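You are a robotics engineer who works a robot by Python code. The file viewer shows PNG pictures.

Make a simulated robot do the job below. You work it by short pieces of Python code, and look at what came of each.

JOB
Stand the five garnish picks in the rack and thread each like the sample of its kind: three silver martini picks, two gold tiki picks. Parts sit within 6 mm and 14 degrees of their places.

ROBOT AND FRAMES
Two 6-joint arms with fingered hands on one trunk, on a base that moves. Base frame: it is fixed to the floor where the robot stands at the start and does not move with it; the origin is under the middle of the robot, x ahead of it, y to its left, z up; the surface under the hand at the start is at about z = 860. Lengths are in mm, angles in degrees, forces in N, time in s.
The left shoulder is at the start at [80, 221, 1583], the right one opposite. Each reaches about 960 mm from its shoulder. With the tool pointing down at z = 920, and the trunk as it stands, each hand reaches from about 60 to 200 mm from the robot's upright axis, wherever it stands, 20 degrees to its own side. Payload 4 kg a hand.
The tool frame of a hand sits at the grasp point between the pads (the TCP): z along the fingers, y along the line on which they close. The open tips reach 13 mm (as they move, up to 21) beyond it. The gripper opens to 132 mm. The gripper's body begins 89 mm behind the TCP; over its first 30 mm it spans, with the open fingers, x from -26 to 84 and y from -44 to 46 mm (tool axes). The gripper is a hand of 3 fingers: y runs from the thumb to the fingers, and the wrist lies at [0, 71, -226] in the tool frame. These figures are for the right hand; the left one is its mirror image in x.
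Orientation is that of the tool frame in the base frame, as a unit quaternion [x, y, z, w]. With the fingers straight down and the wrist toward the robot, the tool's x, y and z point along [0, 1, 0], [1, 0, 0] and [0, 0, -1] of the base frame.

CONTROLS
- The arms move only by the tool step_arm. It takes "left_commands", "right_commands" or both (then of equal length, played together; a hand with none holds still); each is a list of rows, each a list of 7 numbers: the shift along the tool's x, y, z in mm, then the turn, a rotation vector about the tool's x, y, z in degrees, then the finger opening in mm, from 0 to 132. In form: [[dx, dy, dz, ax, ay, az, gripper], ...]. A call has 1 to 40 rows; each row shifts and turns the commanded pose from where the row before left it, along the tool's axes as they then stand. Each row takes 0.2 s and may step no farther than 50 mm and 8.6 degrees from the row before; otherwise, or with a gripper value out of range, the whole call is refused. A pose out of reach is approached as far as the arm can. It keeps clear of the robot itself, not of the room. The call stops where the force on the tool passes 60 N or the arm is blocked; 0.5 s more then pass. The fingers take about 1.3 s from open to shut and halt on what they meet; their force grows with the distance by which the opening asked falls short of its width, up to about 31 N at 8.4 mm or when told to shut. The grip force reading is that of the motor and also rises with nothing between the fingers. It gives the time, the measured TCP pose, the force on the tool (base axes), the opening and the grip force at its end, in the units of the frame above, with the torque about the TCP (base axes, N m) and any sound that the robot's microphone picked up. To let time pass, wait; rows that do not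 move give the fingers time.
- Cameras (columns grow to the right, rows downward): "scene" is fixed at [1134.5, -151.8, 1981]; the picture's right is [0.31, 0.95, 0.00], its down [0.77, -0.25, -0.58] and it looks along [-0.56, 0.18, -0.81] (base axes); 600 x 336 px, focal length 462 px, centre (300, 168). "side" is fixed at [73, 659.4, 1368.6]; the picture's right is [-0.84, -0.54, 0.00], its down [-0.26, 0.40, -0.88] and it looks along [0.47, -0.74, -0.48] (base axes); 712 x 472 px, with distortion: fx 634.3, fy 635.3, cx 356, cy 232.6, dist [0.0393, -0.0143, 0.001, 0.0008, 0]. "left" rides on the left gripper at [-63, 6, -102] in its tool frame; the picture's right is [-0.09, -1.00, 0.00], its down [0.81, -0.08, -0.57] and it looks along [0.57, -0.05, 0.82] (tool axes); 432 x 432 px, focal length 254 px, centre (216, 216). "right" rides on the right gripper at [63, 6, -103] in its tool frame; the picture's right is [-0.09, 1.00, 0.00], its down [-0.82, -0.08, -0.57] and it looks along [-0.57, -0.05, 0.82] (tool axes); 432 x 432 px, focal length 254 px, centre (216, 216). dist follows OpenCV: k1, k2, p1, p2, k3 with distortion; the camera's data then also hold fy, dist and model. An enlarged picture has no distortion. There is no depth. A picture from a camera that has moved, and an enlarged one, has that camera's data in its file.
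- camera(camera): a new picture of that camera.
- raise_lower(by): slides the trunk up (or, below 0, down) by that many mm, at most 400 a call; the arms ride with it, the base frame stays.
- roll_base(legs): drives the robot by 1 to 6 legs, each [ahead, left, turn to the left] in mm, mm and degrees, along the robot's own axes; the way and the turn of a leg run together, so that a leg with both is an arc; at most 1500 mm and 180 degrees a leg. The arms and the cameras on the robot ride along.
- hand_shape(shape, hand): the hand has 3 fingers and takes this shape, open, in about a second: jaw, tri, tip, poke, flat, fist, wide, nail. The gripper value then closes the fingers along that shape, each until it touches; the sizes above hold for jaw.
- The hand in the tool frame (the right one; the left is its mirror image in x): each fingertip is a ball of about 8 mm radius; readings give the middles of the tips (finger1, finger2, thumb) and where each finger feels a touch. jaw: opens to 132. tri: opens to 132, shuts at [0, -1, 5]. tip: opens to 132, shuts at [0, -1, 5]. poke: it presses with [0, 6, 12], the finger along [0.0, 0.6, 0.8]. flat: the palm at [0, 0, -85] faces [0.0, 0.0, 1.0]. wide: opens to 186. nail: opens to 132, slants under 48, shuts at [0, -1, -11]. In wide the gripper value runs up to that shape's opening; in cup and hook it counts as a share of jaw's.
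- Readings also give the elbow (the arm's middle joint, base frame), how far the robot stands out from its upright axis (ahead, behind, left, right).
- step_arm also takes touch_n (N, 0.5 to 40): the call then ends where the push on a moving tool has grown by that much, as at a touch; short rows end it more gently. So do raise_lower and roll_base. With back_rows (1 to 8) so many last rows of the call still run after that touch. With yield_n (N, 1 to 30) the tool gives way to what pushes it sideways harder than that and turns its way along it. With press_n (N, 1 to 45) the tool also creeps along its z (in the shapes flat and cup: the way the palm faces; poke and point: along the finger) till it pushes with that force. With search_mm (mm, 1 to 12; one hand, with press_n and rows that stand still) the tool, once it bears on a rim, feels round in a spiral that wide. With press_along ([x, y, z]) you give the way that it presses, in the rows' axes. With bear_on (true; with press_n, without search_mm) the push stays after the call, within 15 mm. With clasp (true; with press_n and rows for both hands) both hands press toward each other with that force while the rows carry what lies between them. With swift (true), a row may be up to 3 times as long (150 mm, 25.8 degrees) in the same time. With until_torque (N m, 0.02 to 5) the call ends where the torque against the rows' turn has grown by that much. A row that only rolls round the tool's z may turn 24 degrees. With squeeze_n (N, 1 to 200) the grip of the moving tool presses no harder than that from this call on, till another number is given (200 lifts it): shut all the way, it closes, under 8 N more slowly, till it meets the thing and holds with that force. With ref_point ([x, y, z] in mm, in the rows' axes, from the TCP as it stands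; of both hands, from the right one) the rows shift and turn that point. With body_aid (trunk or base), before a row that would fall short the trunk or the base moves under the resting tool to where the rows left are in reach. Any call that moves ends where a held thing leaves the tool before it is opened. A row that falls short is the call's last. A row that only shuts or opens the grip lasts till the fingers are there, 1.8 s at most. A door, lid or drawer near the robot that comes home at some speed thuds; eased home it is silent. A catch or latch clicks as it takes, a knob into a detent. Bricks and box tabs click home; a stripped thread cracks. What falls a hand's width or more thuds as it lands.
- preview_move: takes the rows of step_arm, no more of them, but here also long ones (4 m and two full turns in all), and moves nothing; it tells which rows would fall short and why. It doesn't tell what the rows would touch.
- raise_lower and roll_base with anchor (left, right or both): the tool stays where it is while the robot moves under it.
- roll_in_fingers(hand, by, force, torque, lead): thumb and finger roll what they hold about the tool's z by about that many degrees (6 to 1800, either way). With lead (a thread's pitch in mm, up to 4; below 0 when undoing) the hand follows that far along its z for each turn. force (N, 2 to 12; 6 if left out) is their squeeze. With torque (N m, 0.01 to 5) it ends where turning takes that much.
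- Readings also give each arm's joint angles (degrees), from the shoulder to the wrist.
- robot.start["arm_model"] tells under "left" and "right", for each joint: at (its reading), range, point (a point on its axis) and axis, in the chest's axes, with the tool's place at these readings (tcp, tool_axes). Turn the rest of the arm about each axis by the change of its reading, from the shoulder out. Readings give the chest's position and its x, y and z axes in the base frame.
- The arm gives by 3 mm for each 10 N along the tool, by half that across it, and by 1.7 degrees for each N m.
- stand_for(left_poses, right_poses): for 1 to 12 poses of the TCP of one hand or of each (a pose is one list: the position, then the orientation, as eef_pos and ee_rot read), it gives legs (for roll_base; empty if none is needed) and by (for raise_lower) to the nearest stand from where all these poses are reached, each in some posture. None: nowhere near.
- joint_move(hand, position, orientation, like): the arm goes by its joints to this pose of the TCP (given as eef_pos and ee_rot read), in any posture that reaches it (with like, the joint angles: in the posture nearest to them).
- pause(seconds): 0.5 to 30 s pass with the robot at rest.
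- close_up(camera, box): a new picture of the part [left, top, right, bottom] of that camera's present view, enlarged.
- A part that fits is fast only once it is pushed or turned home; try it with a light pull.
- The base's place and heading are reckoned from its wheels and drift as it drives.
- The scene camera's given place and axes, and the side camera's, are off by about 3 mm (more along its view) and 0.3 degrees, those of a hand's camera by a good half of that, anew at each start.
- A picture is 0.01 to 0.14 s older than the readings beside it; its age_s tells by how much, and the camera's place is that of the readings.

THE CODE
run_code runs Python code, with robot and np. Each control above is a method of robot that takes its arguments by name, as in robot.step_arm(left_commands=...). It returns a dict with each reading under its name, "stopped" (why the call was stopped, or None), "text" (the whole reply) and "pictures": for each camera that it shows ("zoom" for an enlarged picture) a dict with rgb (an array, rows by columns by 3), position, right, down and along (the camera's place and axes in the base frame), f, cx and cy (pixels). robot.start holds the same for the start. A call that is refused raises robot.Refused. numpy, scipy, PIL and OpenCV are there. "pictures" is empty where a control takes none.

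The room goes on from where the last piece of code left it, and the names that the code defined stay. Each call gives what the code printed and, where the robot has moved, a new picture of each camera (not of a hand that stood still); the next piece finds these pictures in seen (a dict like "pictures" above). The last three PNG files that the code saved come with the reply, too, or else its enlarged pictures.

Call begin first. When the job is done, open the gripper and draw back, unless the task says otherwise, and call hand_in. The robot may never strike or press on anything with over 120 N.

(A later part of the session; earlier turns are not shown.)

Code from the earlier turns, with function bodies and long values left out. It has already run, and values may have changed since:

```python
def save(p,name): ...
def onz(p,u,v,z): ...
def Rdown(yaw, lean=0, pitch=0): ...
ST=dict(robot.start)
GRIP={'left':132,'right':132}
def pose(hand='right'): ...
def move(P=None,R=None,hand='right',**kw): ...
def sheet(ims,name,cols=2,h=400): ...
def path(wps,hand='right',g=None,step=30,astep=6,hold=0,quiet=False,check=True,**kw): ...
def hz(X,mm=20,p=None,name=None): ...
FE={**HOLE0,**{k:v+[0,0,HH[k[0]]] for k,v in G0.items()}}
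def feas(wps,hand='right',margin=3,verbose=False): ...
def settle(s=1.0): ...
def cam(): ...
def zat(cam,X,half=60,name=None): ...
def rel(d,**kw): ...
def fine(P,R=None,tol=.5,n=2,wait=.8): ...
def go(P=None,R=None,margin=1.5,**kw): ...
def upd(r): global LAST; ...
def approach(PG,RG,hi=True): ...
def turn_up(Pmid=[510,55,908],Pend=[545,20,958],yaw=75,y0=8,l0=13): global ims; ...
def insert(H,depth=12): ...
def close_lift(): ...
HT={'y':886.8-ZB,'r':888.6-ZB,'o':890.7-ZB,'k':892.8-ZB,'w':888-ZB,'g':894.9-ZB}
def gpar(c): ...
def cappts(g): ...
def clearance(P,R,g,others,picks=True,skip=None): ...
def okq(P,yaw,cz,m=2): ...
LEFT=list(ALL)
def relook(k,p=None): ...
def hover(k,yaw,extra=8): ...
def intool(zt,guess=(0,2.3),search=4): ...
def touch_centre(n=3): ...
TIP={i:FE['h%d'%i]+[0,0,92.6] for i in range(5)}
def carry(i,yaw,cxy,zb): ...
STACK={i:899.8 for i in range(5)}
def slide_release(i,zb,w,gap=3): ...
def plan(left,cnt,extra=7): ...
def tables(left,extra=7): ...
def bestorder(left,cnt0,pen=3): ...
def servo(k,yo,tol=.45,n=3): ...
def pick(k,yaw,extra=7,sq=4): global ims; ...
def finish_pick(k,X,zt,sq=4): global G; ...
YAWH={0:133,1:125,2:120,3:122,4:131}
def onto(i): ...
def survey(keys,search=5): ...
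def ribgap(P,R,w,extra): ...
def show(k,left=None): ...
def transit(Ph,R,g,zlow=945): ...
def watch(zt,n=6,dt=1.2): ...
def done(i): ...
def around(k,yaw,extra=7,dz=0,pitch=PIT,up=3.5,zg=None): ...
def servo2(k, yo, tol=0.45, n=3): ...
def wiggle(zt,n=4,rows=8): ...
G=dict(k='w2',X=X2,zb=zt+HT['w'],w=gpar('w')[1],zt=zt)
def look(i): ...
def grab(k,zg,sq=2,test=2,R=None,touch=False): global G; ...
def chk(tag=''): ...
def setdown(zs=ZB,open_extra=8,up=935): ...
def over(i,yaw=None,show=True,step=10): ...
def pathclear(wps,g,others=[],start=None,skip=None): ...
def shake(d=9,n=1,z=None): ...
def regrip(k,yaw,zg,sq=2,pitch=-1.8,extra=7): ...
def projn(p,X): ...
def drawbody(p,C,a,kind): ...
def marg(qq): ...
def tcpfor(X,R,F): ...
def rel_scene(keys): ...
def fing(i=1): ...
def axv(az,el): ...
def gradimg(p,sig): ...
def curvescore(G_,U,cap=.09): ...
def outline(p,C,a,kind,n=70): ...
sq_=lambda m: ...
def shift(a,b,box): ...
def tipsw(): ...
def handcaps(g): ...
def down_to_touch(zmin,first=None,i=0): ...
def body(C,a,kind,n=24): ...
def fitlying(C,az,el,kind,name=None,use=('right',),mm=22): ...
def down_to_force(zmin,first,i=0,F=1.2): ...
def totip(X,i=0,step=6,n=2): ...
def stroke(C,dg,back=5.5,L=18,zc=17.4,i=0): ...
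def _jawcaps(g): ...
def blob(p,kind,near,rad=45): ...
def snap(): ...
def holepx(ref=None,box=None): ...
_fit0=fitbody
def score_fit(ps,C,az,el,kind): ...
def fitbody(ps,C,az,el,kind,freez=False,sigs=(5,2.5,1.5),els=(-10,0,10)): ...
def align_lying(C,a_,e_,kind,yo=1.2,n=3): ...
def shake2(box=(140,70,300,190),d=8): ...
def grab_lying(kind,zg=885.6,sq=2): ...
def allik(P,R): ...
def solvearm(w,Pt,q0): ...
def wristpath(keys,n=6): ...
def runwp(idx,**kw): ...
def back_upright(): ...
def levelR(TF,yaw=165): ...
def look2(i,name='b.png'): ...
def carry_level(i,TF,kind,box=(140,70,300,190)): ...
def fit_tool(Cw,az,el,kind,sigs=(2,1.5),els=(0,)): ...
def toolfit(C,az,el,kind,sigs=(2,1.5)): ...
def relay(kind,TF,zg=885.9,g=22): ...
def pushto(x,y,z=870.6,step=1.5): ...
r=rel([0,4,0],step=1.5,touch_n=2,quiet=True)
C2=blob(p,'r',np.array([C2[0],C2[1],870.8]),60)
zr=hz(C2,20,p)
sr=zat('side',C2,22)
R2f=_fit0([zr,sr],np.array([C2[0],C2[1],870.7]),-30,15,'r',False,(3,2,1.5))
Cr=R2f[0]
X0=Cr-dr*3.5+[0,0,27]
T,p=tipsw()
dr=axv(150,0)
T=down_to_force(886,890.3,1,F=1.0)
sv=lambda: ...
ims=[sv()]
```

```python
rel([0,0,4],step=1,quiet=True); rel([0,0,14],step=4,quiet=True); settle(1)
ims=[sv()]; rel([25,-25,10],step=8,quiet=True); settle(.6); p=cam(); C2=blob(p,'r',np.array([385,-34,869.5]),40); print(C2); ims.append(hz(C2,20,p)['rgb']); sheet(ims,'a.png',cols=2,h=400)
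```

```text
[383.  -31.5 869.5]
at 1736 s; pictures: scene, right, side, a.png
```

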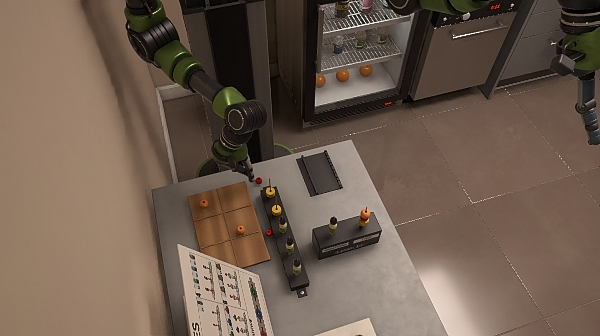

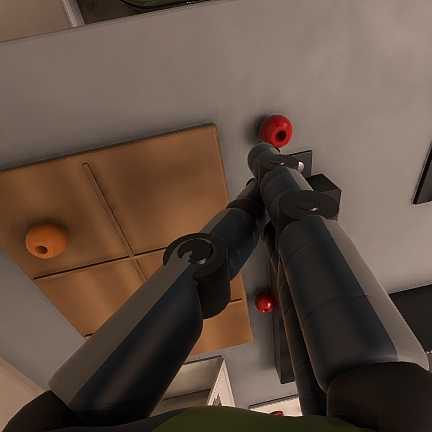

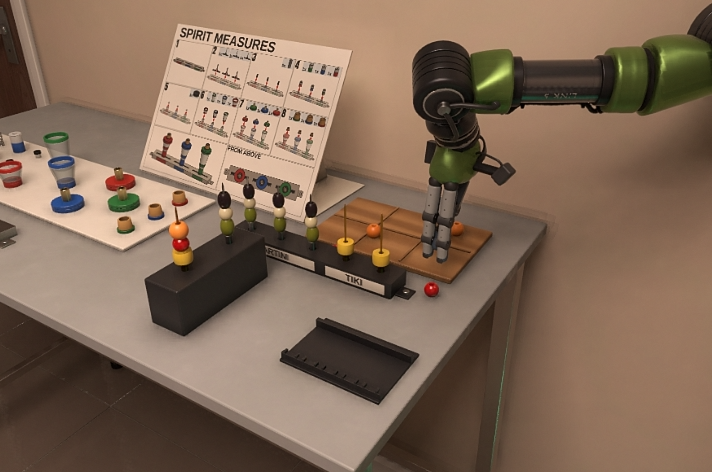

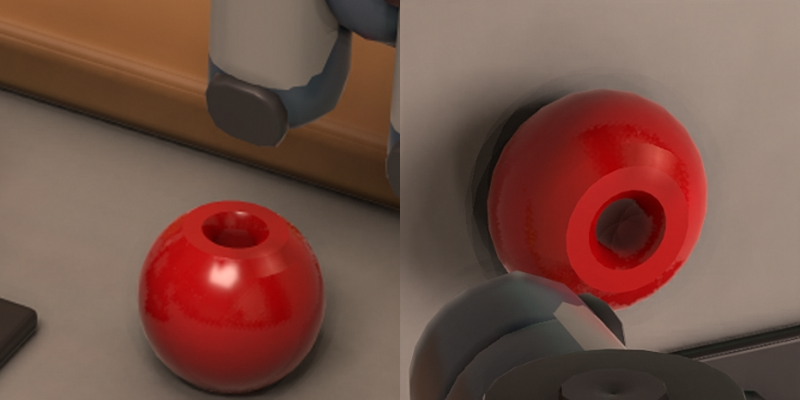

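```python
FE['r2']=np.array([383,-31.5,878.6]); print(survey(['r2'],3))
P=pose()[0]; move([P[0],P[1],960],None,step=12,quiet=True); go([400,-110,1020],Rdown(130),step=18,quiet=True)
print(clearance(*pose(),132,[]))
upd(robot.hand_shape(shape='jaw',hand='right')); move(g=25,quiet=True)
R=Rdown(135,0,-1.8); wps=[([386,-45,950],R),([385,-33,900],R)]
print(pathclear(wps+[([385,-33,875.6],R)],25,['o2'])); assert feas(wps+[([385,-33,875.6],R)]); path(wps,step=15,quiet=True)
regrip('r2',135,875.7)
shake(d=9,n=2)
```

```text
r2 [ 0.4 -0.4  0. ] 0.28 | 
{'r2': array([383.4, -31.9, 878.6])}
(np.float64(95.32812507128557), 'h0')
(14.0, 'rack', [385.0, -33.0, 876.0])
  servo z 900.0 err [-1.2 -0.8] r 3.8 s 0.28
  servo z 899.4 err [-0.3  0.5] r 3.8 s 0.28
  servo z 879.6 err [-0.6  0.7] r 3.8 s 0.28
  servo z 879.6 err [-0.6  0.7] r 3.8 s 0.28
  servo z 879.5 err [ 0.5 -0.8] r 3.8 s 0.28
  at [382.8 -33.5 874.8] touch None [0.3, -0.9, 0.6] [ 1.2  2.3 -3.8]
  shut [ 1.   2.3 -3.8]
tips [[12.5, 14.6, 5.1], [-11.9, 13.4, 5.0], [-1.1, -15.1, 4.7]] touch [[6.0, 8.9, 6.6], [-7.5, 8.2, 6.4], [0.8, -7.1, 4.7]] gf 2.2 w 13.6
  t 1.8 [1.  2.3] s 0.28 z 878.9 w 13.6 gf 3.2 True
  G {'k': 'r2', 'X': array([ 0.8,  2.3, -3.6]), 'zb': np.float64(15.000605451165235), 'w': np.float64(17.830919862656238), 'zt': np.float64(-3.5993945488347867), 'pitch': -1.490635031912817, 'off': array([ 0.1, -0. ,  0. ])}
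  s0 t 1758.3 [0.84 2.26] s 0.28 z 878.9 w 13.6 [[12.5, 14.6, 5.1], [-11.9, 13.4, 5.0], [-1.1, -15.1, 4.7]] True
[0.84 2.26] [0.84 2.26] [0.84 2.34] [0.84 2.26] [0.84 2.34] [0.84 2.26] [0.84 2.34] [0.84 2.34] [0.84 2.26] [0.84 2.34]  max 0.08
tips [[12.5, 14.6, 5.1], [-11.9, 13.4, 5.0], [-1.1, -15.1, 4.7]] touch [[6.2, 9.3, 7.1], [-8.2, 9.0, 6.4], [0.7, -7.7, 5.3]] gf 1.7 w 13.6
at 1766 s; pictures: scene, right, side, a.png
```

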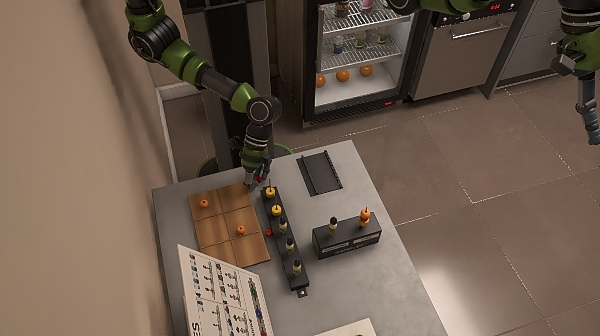

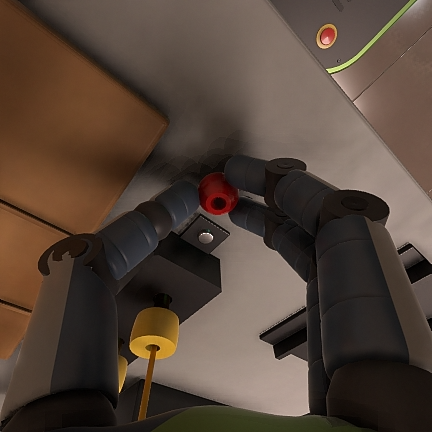

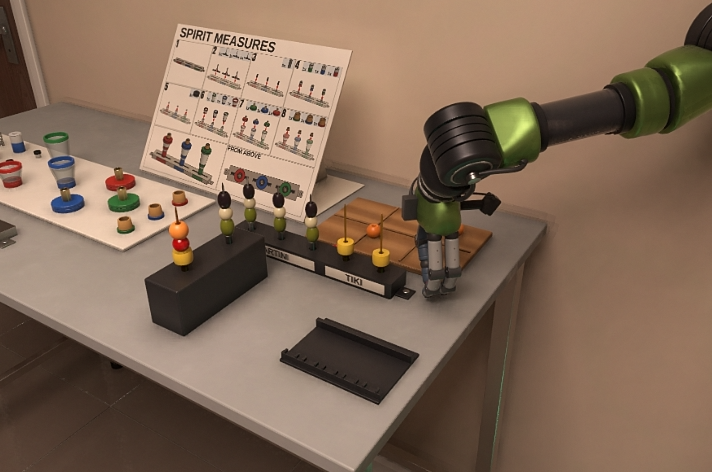

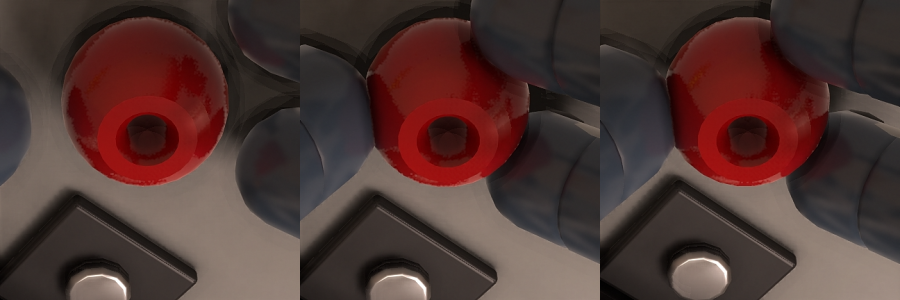

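```python
P=pose()[0]
move([P[0],P[1],891],step=5,quiet=True); chk('up')
move([405,-110,890.5],step=10,quiet=True); chk('in')
for X in ([470,-110,890.5],[400,-125,890.5],[440,-95,890.5]):
    move(X,step=12,quiet=True); chk('run')
move([440,-105,905],step=12,quiet=True); chk('up15'); move([440,-105,890.5],step=12,quiet=True); chk('down')
print(pathclear([([450,-80,895],Rdown(135,0,-1.5)),([452,-78,1004],Rdown(135,0,-1.5)),([457,-17,1004],Rdown(133,0,-1.5))],14,['o1']))
print(feas([([450,-80,895],Rdown(135,0,-1.5)),([452,-78,1004],Rdown(135,0,-1.5)),([457,-17,1004],Rdown(133,0,-1.5)),([457,-17,930],None)],verbose=False))
```

```text
up t 1766.9 [0.84 2.34] s 0.28 z 889.9 w 13.6 [[12.5, 14.6, 5.1], [-11.9, 13.4, 5.0], [-1.1, -15.1, 4.7]] True
in t 1768.9 [0.92 2.34] s 0.28 z 890.8 w 13.6 [[12.5, 14.6, 5.1], [-11.9, 13.4, 5.0], [-1.1, -15.1, 4.7]] True
run t 1770.6 [0.92 2.34] s 0.28 z 888.8 w 13.6 [[12.5, 14.6, 5.1], [-11.9, 13.4, 5.0], [-1.1, -15.1, 4.7]] True
run t 1772.5 [0.92 2.34] s 0.28 z 891.2 w 13.6 [[12.5, 14.6, 5.1], [-11.9, 13.4, 5.0], [-1.1, -15.1, 4.7]] True
run t 1773.9 [0.92 2.34] s 0.28 z 891.0 w 13.6 [[12.5, 14.6, 5.1], [-11.9, 13.4, 5.0], [-1.1, -15.1, 4.7]] True
up15 t 1774.8 [0.92 2.34] s 0.28 z 904.8 w 13.6 [[12.5, 14.6, 5.1], [-11.9, 13.4, 5.0], [-1.1, -15.1, 4.7]] True
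down t 1775.7 [0.92 2.34] s 0.28 z 890.0 w 13.6 [[12.5, 14.6, 5.1], [-11.9, 13.4, 5.0], [-1.1, -15.1, 4.7]] True
(10.6, 'rack', [450.0, -80.0, 895.0])
True
at 1776 s; pictures: scene, right, side, 3124_zoom.png, 3126_zoom.png, 3128_zoom.png
```

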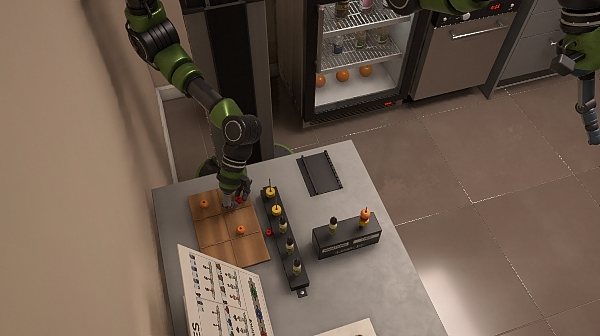

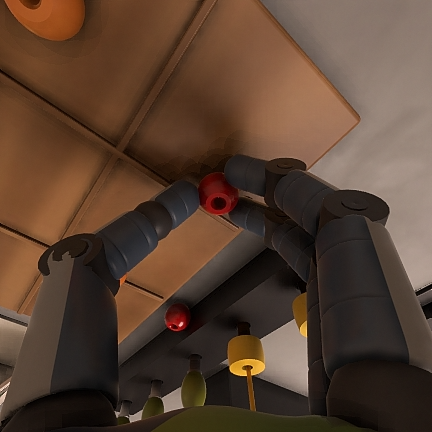

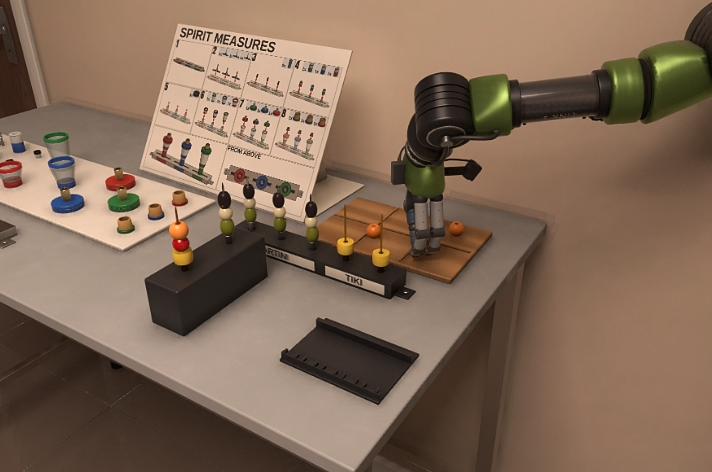

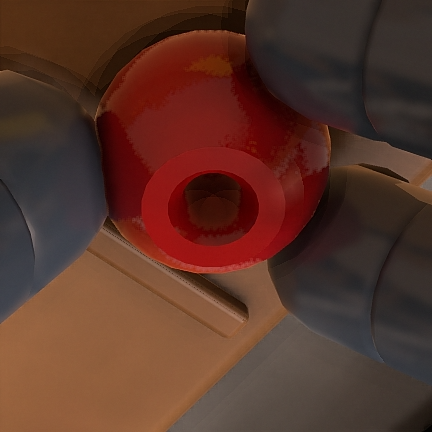

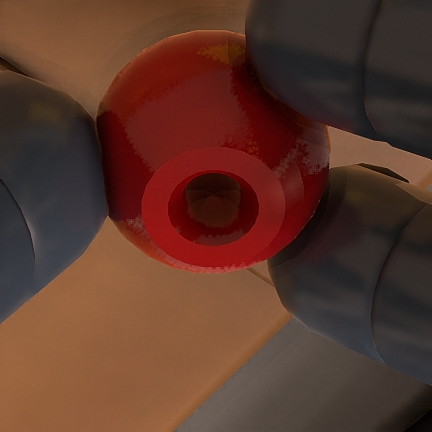

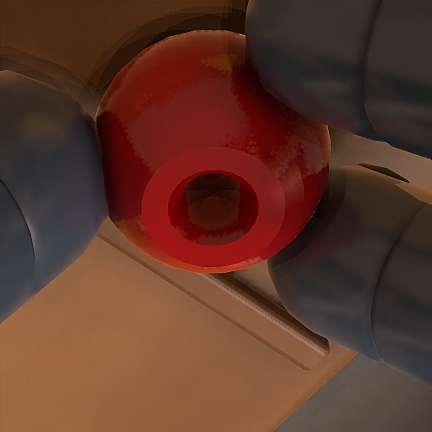

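```python
chk('start')
R=Rdown(YAWH[0],0,G['pitch']); X=G['X']; H=HT['r']; off=np.array(G['off'])
Pt=TIP[0]+[0,0,3+H]-R@(X+off); print(Pt,pose()[0],H)
wps=[([450,-80,895],R),([452,-78,Pt[2]+6],R),([Pt[0],Pt[1],Pt[2]+6],R),(Pt,R)]
print(feas(wps,margin=1))
path(wps[:1],step=7,quiet=True); chk('  low')
path([([451,-79,930],R)],step=7,quiet=True); chk('  up1')
path(wps[1:2],step=7,quiet=True); chk('  up2')
path(wps[2:3],step=7,quiet=True); chk('  across')
path(wps[3:],step=3,quiet=True); X2=chk('  over')
Pt=TIP[0]+[0,0,3+H]-R@((X+X2)/2+off)
Pe,Re,p=fine(Pt,None,tol=.8,n=2,wait=.6); print('  aim',Pt,'at',Pe)
look(0)
```

```text
start t 1775.7 [0.92 2.34] s 0.28 z 890.0 w 13.6 [[12.5, 14.6, 5.1], [-11.9, 13.4, 5.0], [-1.1, -15.1, 4.7]] True
[457.4 -16.4 996.4] [ 441.  -105.5  890. ] 18.600000000000023
True
  low t 1776.9 [0.92 2.34] s 0.28 z 895.5 w 13.6 [[12.5, 14.6, 5.1], [-11.9, 13.4, 5.0], [-1.1, -15.1, 4.7]] True
  up1 t 1778.4 [0.92 2.34] s 0.28 z 930.5 w 13.6 [[12.5, 14.6, 5.1], [-11.9, 13.4, 5.0], [-1.1, -15.1, 4.7]] True
  up2 t 1781.2 [0.92 2.34] s 0.28 z 1001.9 w 13.6 [[12.5, 14.6, 5.1], [-11.9, 13.4, 5.0], [-1.1, -15.1, 4.7]] True
  across t 1783.4 [0.92 2.34] s 0.28 z 1002.8 w 13.6 [[12.5, 14.6, 5.1], [-11.9, 13.4, 5.0], [-1.1, -15.1, 4.7]] True
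  over t 1784.3 [0.92 2.34] s 0.28 z 996.9 w 13.6 [[12.5, 14.6, 5.1], [-11.9, 13.4, 5.0], [-1.1, -15.1, 4.7]] True
  aim [457.4 -16.4 996.4] at [456.9 -16.3 996.3]
at 1787 s; pictures: scene, right, side, b.png
```

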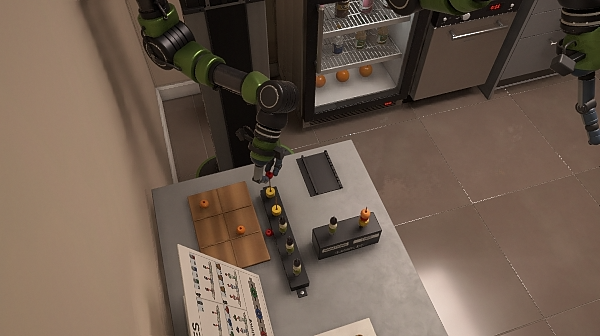

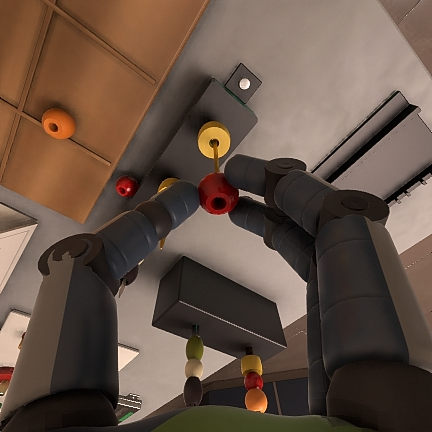

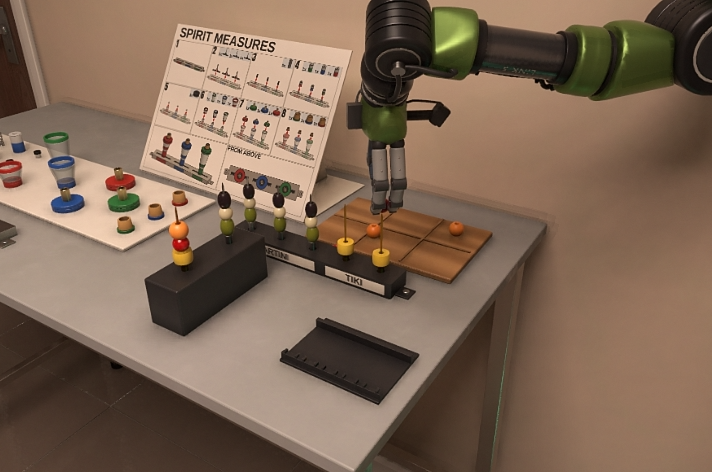

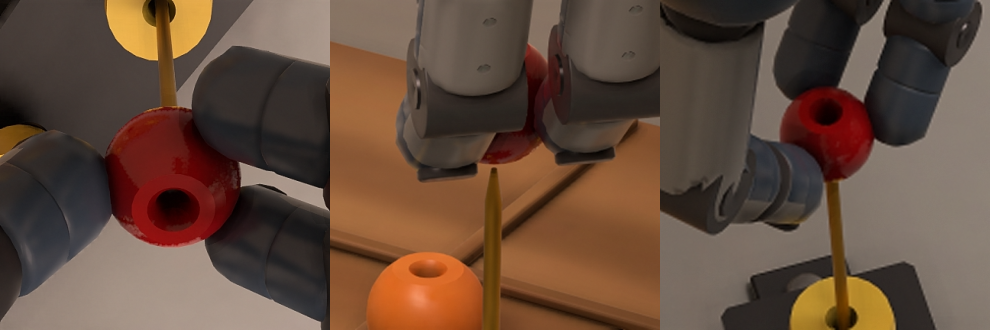

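```python
st,X2=onto(0); print(st,X2,ST['right_wrist_force'])
```

```text
tips [[12.5, 14.6, 5.1], [-11.9, 13.4, 5.0], [-1.1, -15.1, 4.7]] touch [[6.7, 9.6, 6.4], [-6.8, 9.4, 5.6], [1.2, -8.3, 4.4]] gf 2.0 w 13.6
  in tool after [ 0.9  2.3 -3.6] s 0.28
None [ 0.9  2.3 -3.6] [1.3, 0.1, 0.1]
at 1792 s; pictures: scene, right, side, c.png
```

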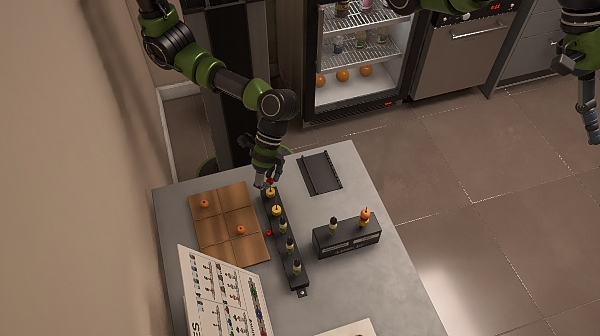

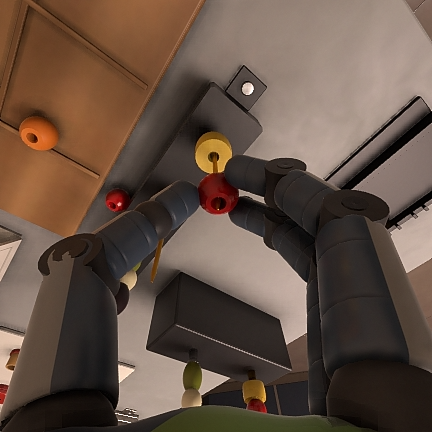

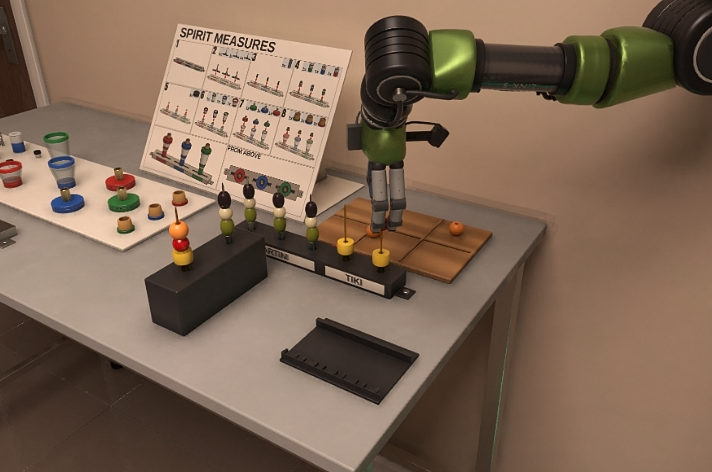

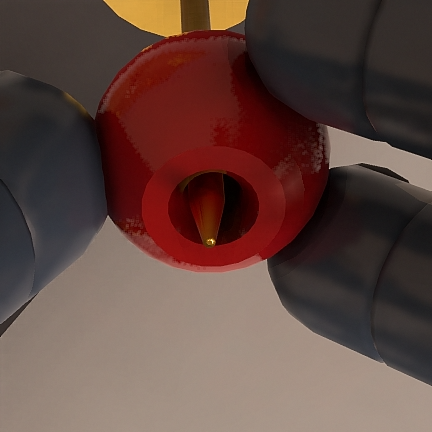

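```python
z=done(0); print(STACK,LEFT,pose()[0])
b=zat('side',TIP[0]-[0,0,45],55); save(b,'b.png')
```

```text
right P [456.4 -17.7 934.1] z [-0.02, 0.02, -1.0] q [-37, 5, 0, 83, 142, 85, 86] F [0.2, -0.6, 0.2] w 13.6 gf 2.2 chest [5.7, 1.1, 1579.7] t 1794.9
tips [[12.5, 14.6, 5.1], [-11.9, 13.4, 5.0], [-1.1, -15.1, 4.7]] touch [[6.2, 8.4, 5.8], [-7.8, 9.0, 6.4], [1.2, -8.7, 5.5]] gf 2.2 w 13.6
{0: 935.1999999999999, 1: 916.5999999999999, 2: 965.4999999999999, 3: 965.4999999999999, 4: 965.4999999999999} ['r1', 'o2', 'o1'] [ 456.7  -15.9 1009.3]
at 1799 s; pictures: scene, right, side, b.png
```

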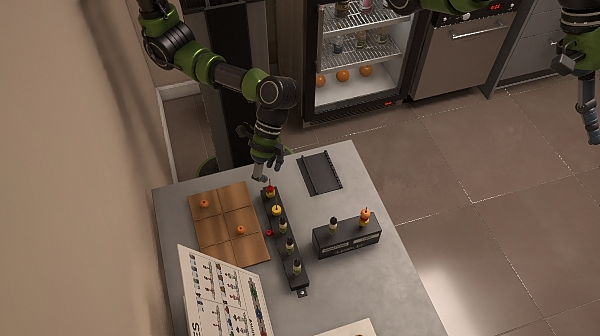

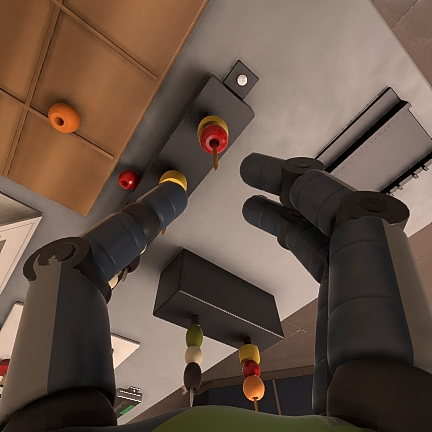

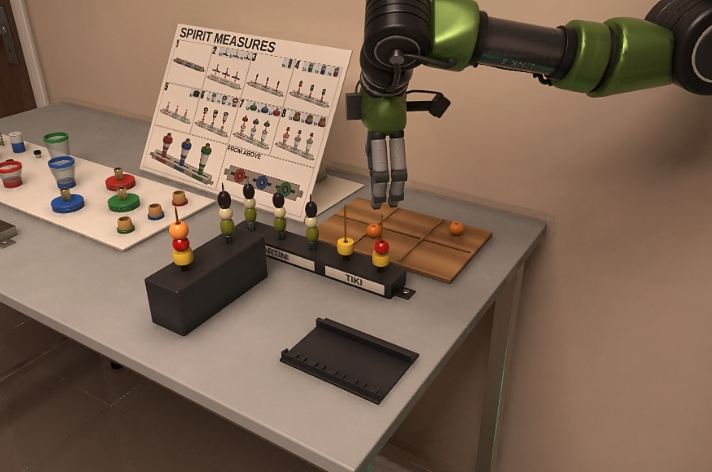

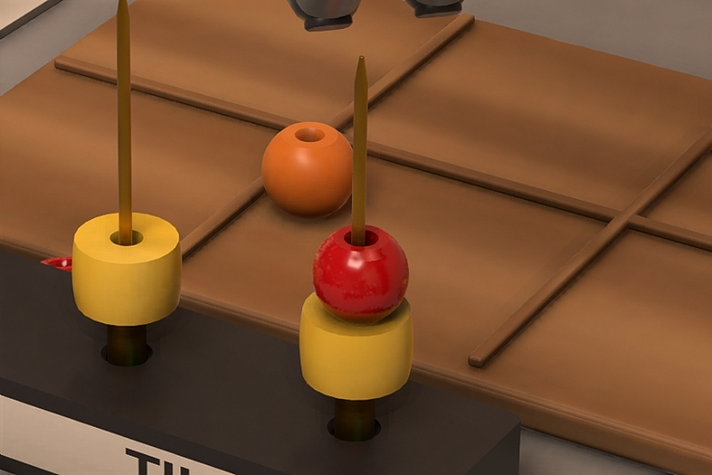

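```python
wps=[([458,-100,1012],Rdown(130)),([520,-110,1012],Rdown(86,0,-8))]
print(feas(wps,margin=1))
path(wps,step=20,astep=5,quiet=True)
GRIP['right']=132; upd(robot.hand_shape(shape='flat',hand='right')); settle(.5)
print(ST['right_fingertips'],ST['right_gripper_width'])
F1=np.array(ST['right_fingertips'][0]); R=Rdown(86,0,-8)
for x in [582,570,550,520,490,460,430,410]:
    P=tcpfor([x,-52.8,870.6],R,F1); print(x,P,clearance(P,R,'flat',[]))
P0=tcpfor([580,-52.8,870.6],R,F1)
wps=[(P0+[0,-25,130],R),(P0+[0,-8,40],R),(P0+[0,0,22],R),(P0,R),(tcpfor([410,-52.8,870.6],R,F1),R)]
print(feas(wps,margin=1,verbose=True)); print(pathclear(wps[:3],'flat'))
p=cam(); z=hz(np.array([560,-51,870.]),35,p); save(z,'b.png')
```

```text
True
[[11.9, 23.8, 16.2], [-12.7, 24.0, 16.3], [-0.3, 20.1, 2.2]] 0.0
582 [592.1 -79.4 883.3] (np.float64(3.595673608916252), 'rack')
570 [580.1 -79.4 883.3] (np.float64(3.595673608916252), 'rack')
550 [560.1 -79.4 883.3] (np.float64(3.595673608916252), 'rack')
520 [530.1 -79.4 883.3] (np.float64(3.595673608916252), 'rack')
490 [500.1 -79.4 883.3] (np.float64(3.595673608916252), 'rack')
460 [470.1 -79.4 883.3] (np.float64(3.595673608916252), 'rack')
430 [440.1 -79.4 883.3] (np.float64(3.595673608916252), 'rack')
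410 [420.1 -79.4 883.3] (np.float64(5.052824786550598), 'rack')
[-18, 19, 0, 79, 149, 108, 105]
[-17, 25, 0, 70, 149, 105, 105]
[-18, 26, 0, 60, 150, 98, 110]
[-19, 29, 0, 47, 151, 90, 116]
[-19, 30, 0, 44, 151, 88, 117]
[-19, 32, 0, 40, 151, 86, 119]
[-19, 34, 0, 35, 151, 83, 121]
[-19, 36, 0, 28, 150, 80, 123]
[-22, 21, 0, 53, 151, 90, 120]
[-24, 11, 0, 68, 152, 95, 120]
[-28, 3, 0, 78, 153, 98, 122]
True
(5.5, 'rack', [590.0, -79.0, 905.0])
at 1803 s; pictures: scene, right, side, b.png
```

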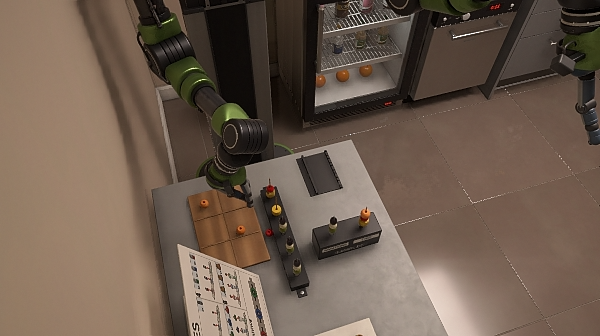

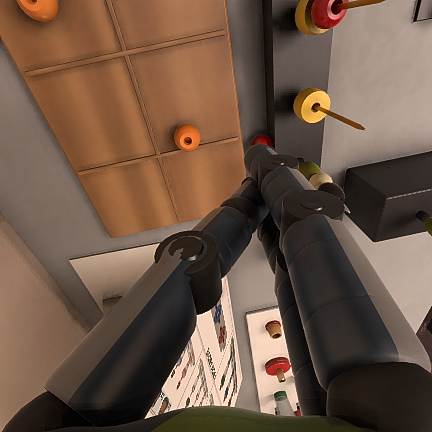

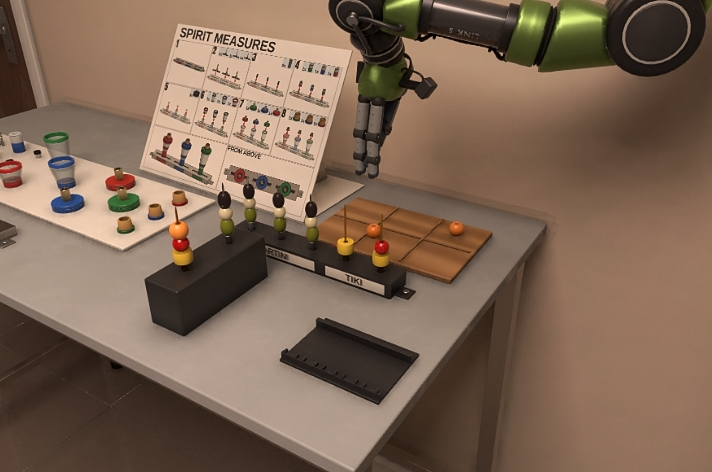

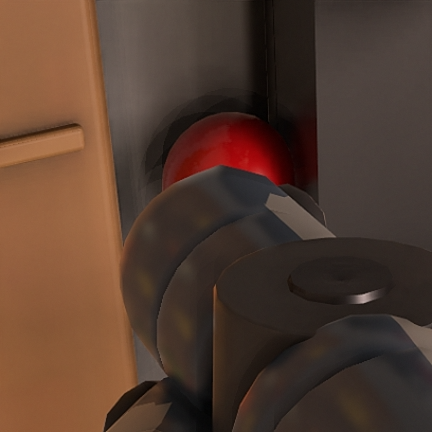

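```python
for dz in [20,40,60,80,100,120]:
    print(dz,clearance(P0+[0,0,dz],R,'flat',[]),clearance(P0+[0,12,dz],R,'flat',[]))
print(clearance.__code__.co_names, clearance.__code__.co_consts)
wps=[(P0+[0,-25,130],R),(P0+[0,-8,50],R)]
print(pathclear(wps,'flat',['o1']))
path(wps,step=12,quiet=True); settle(.5)
T,p=tipsw(); print(T,ST['right_fingertips'])
z=hz(np.array([565,-51,870.]),40,p); b=zat('side',np.array([580,-45,930.]),60); c=zat('scene',np.array([580,-45,910.]),45)
sheet([z['rgb'],sq_(b['rgb']),sq_(c['rgb'])],'b.png',cols=3,h=430)
```

```text
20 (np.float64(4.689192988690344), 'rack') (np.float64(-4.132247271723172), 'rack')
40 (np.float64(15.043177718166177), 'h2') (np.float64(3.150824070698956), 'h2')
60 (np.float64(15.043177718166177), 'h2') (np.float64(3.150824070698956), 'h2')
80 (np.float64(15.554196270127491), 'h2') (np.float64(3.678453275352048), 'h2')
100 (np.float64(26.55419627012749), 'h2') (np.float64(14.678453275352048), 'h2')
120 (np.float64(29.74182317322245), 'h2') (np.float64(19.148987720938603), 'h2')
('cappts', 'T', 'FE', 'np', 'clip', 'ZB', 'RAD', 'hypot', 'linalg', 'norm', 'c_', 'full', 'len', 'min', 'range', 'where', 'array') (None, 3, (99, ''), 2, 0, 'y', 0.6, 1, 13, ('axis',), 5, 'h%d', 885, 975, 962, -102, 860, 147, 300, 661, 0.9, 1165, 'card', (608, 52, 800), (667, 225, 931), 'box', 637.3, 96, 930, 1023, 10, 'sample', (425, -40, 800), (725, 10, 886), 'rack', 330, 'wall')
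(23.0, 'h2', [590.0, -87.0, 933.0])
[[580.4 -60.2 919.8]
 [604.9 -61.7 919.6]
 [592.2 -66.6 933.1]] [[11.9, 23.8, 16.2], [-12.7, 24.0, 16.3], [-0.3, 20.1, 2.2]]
at 1807 s; pictures: scene, right, side, b.png
```

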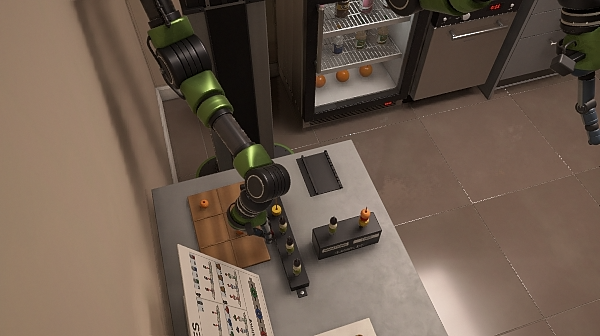

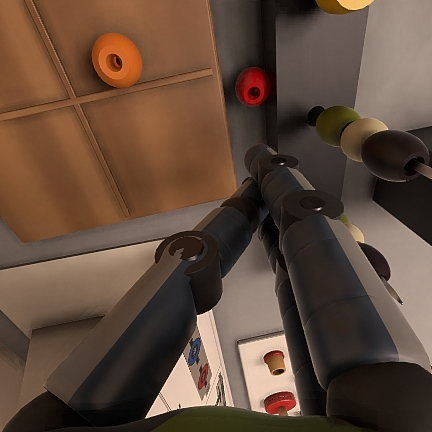

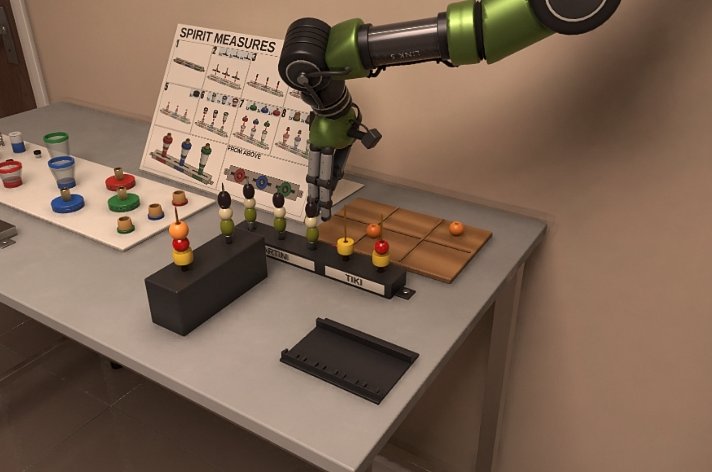

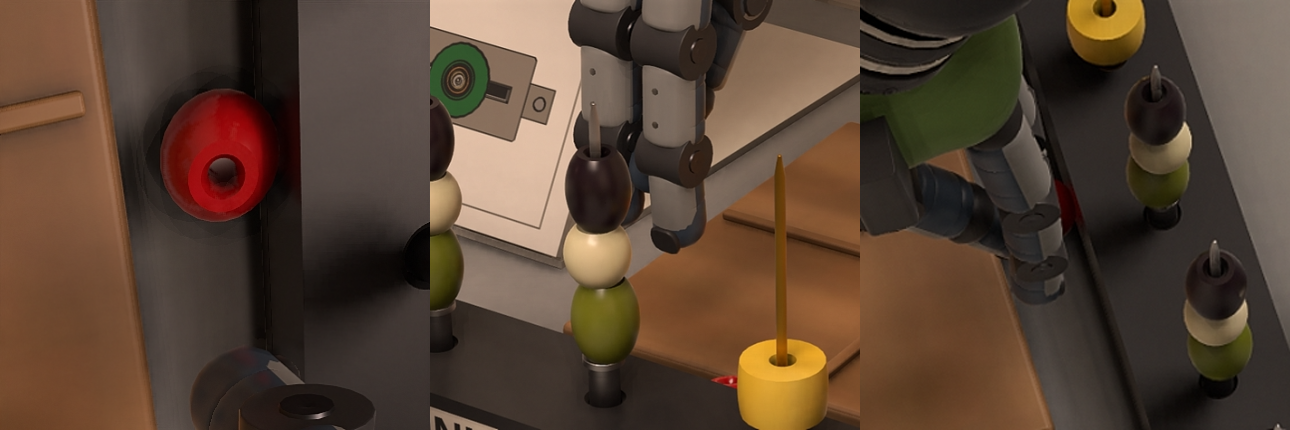

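```python
for uv in [(96,0),(124,200),(154,420)]:
    print('board edge',onz(z,uv[0]*432/430,uv[1]*432/430,870))
for uv in [(297,10),(301,200),(303,370)]:
    print('rack top edge',onz(z,uv[0]*432/430,uv[1]*432/430,885.8))
print('cherry',onz(z,223,174,878.6))
totip([580,-53,895],0,step=5); T,p=tipsw(); print(T)
r=rel([0,0,878-T[0,2]],step=2,touch_n=2,quiet=True); settle(.5); T,p=tipsw(); print(T,r.get('stopped'),ST['right_wrist_force'])
z=hz(np.array([565,-51,870.]),40,p); save(z,'b.png')
```

```text
board edge [528.8 -67.7 870. ]
board edge [559.2 -67.3 870. ]
board edge [602.9 -67.  870. ]
rack top edge [534.7 -39.7 885.8]
rack top edge [561.7 -39.7 885.8]
rack top edge [591.8 -39.9 885.8]
cherry [556.4 -51.1 878.6]
[[580.7 -52.7 894.1]
 [605.3 -54.2 894. ]
 [592.6 -59.2 907.4]]
[[580.5 -52.8 879.2]
 [605.1 -54.3 879. ]
 [592.3 -59.2 892.5]] None [-0.1, -0.5, 0.3]
at 1812 s; pictures: scene, right, side, b.png
```

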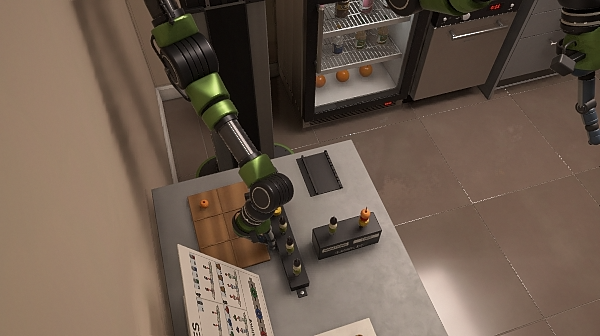

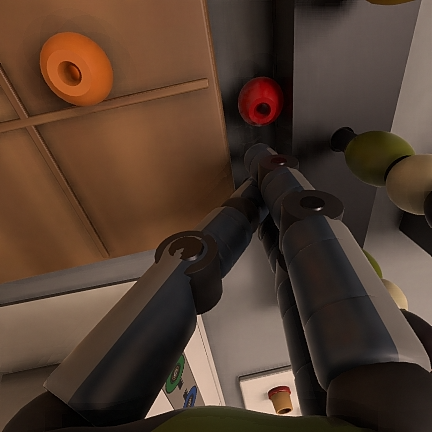

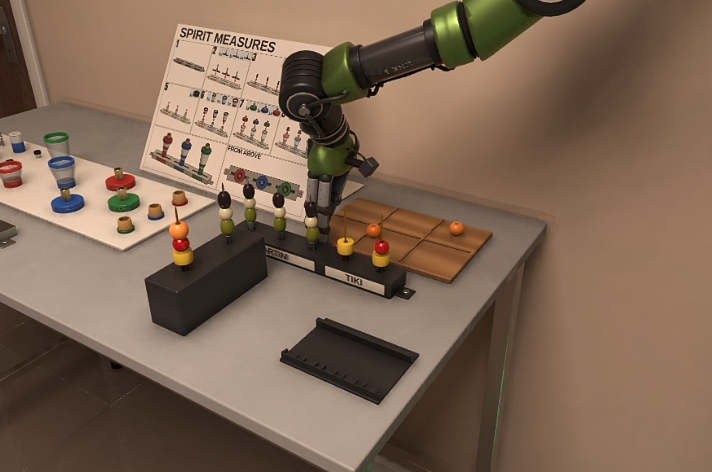

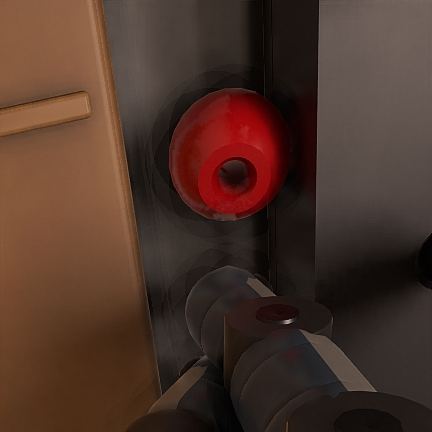

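```python
r=rel([0,0,871.2-T[0,2]],step=1.5,touch_n=2,quiet=True); settle(.5); T,p=tipsw(); print(T,r.get('stopped'),ST['right_wrist_force'])
ims=[]
for x in [573,565,555,545]:
    C,st=pushto(x,-52.5)
    if st: break
sheet(ims,'b.png',cols=4,h=330)
```

```text
[[580.1 -52.7 870.6]
 [604.6 -54.1 870.4]
 [591.9 -59.1 883.9]] None [0.1, -1.0, 1.3]
[572.3 -51.9 870.3] cherry [554.1 -48.4 870.5] [0.4, -0.1, 0.0] None
[565.4 -53.4 871.1] cherry [547.  -48.6 870.5] [0.2, -0.1, 0.8] None
[556.2 -51.7 869.6] cherry [535.9 -47.9 870.5] [-0.6, -0.4, -0.1] None
[544.  -53.2 870.3] cherry [525.5 -49.6 870.5] [0.5, 0.0, 0.1] None
at 1825 s; pictures: scene, right, side, b.png
```

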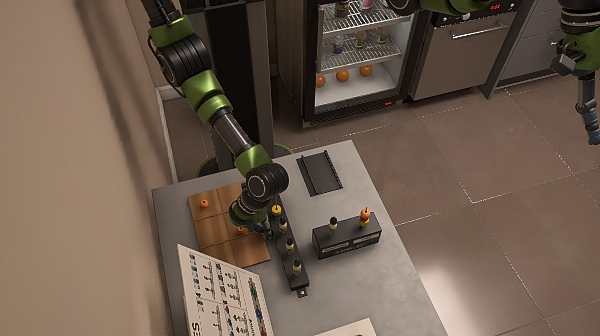

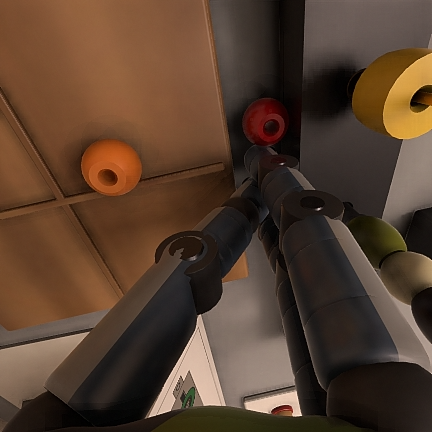

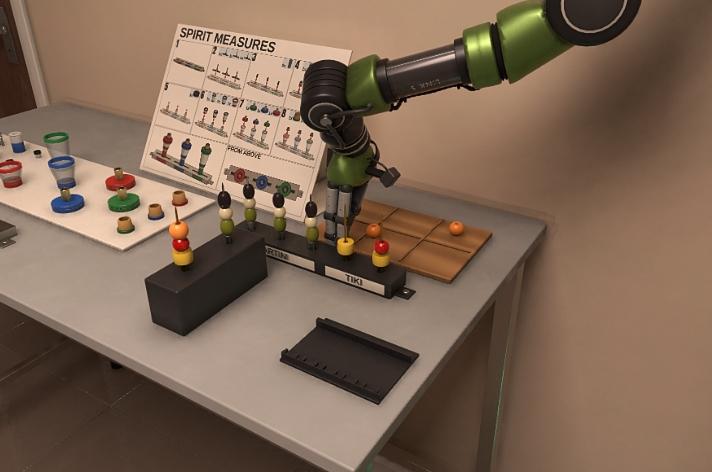

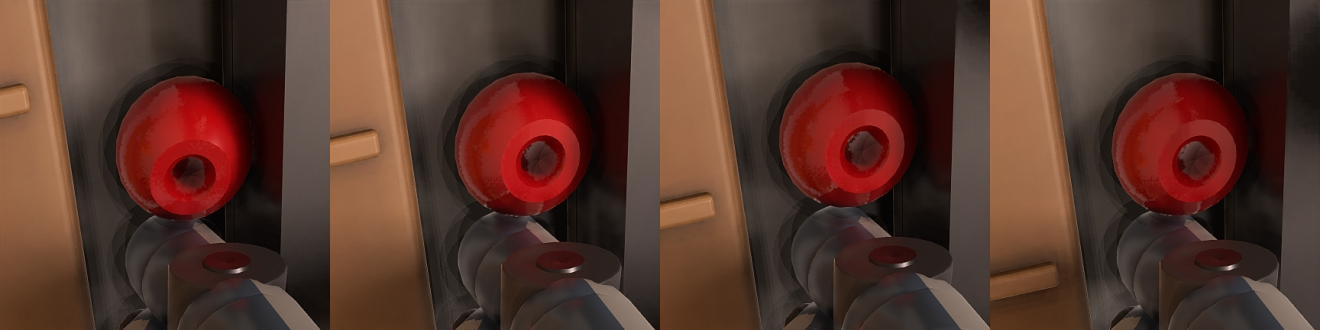

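```python
ims=[]
for x in [533,521,509,497,485,473,461,449]:
    C,st=pushto(x,-52.6)
    if st or abs(C[0]-(x-19))>8: break
sheet(ims,'b.png',cols=4,h=250)
```

```text
[533.  -52.2 870.5] cherry [514.4 -48.5 870.5] [-0.9, -0.4, 0.2] None
[519.4 -52.7 870.3] cherry [501.3 -49.  870.5] [-1.1, -0.3, -0.3] None
[509.5 -52.3 870.3] cherry [490.9 -50.6 870.5] [-0.8, -0.2, -0.1] None
[497.6 -53.1 870.1] cherry [479.4 -49.8 870.5] [-0.8, 0.1, 0.5] None
[484.7 -51.7 870.9] cherry [466.2 -50.  870.5] [-0.5, 0.3, 0.2] None
[472.9 -52.4 871.1] cherry [454.8 -49.3 870.5] [-0.5, 0.2, -1.2] None
[461.3 -53.2 870.9] cherry [443.3 -50.4 870.5] [0.1, 0.2, -0.7] None
[448.1 -52.2 870.7] cherry [429.8 -49.6 870.5] [-0.4, -0.2, -0.3] None
at 1846 s; pictures: scene, right, side, b.png
```

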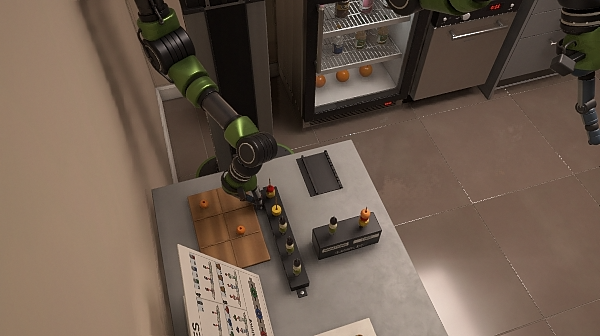

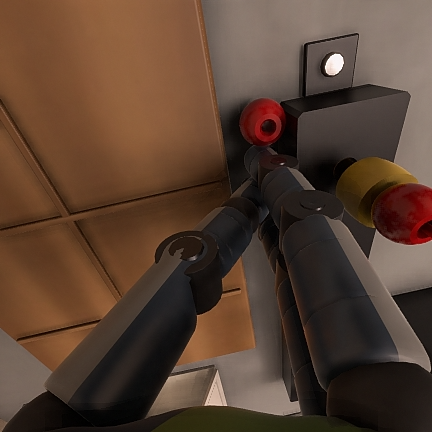

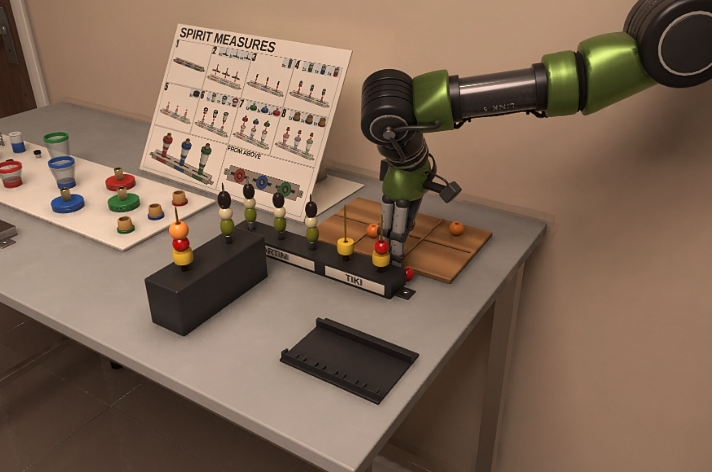

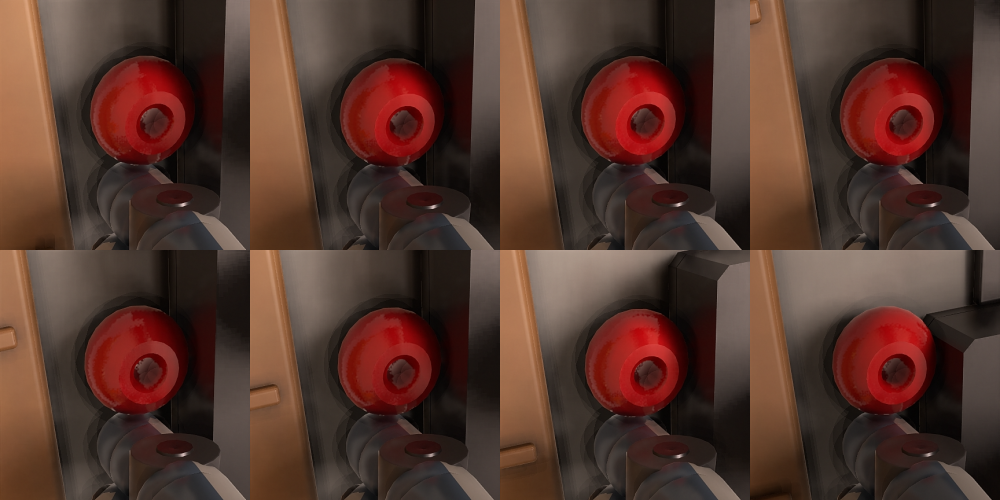

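```python
ims=[]
for x,y in [(441,-51.6),(434,-51.2),(427,-50.8),(421,-50.4)]:
    C,st=pushto(x,y)
    if st or abs(C[0]-(x-19))>8: break
sheet(ims,'b.png',cols=4,h=300)
```

```text
[441.  -50.8 870.6] cherry [422.6 -48.5 870.5] [-0.2, 0.4, 1.2] None
[434.2 -52.2 871.2] cherry [416.6 -48.3 870.5] [0.0, -0.4, 0.7] None
[427.9 -49.3 869.7] cherry [408.9 -46.2 870.5] [-0.2, 0.1, 0.3] None
[420.2 -50.8 871.2] cherry [401.9 -45.4 870.5] [0.6, 1.3, -0.2] None
at 1854 s; pictures: scene, right, side, b.png
```

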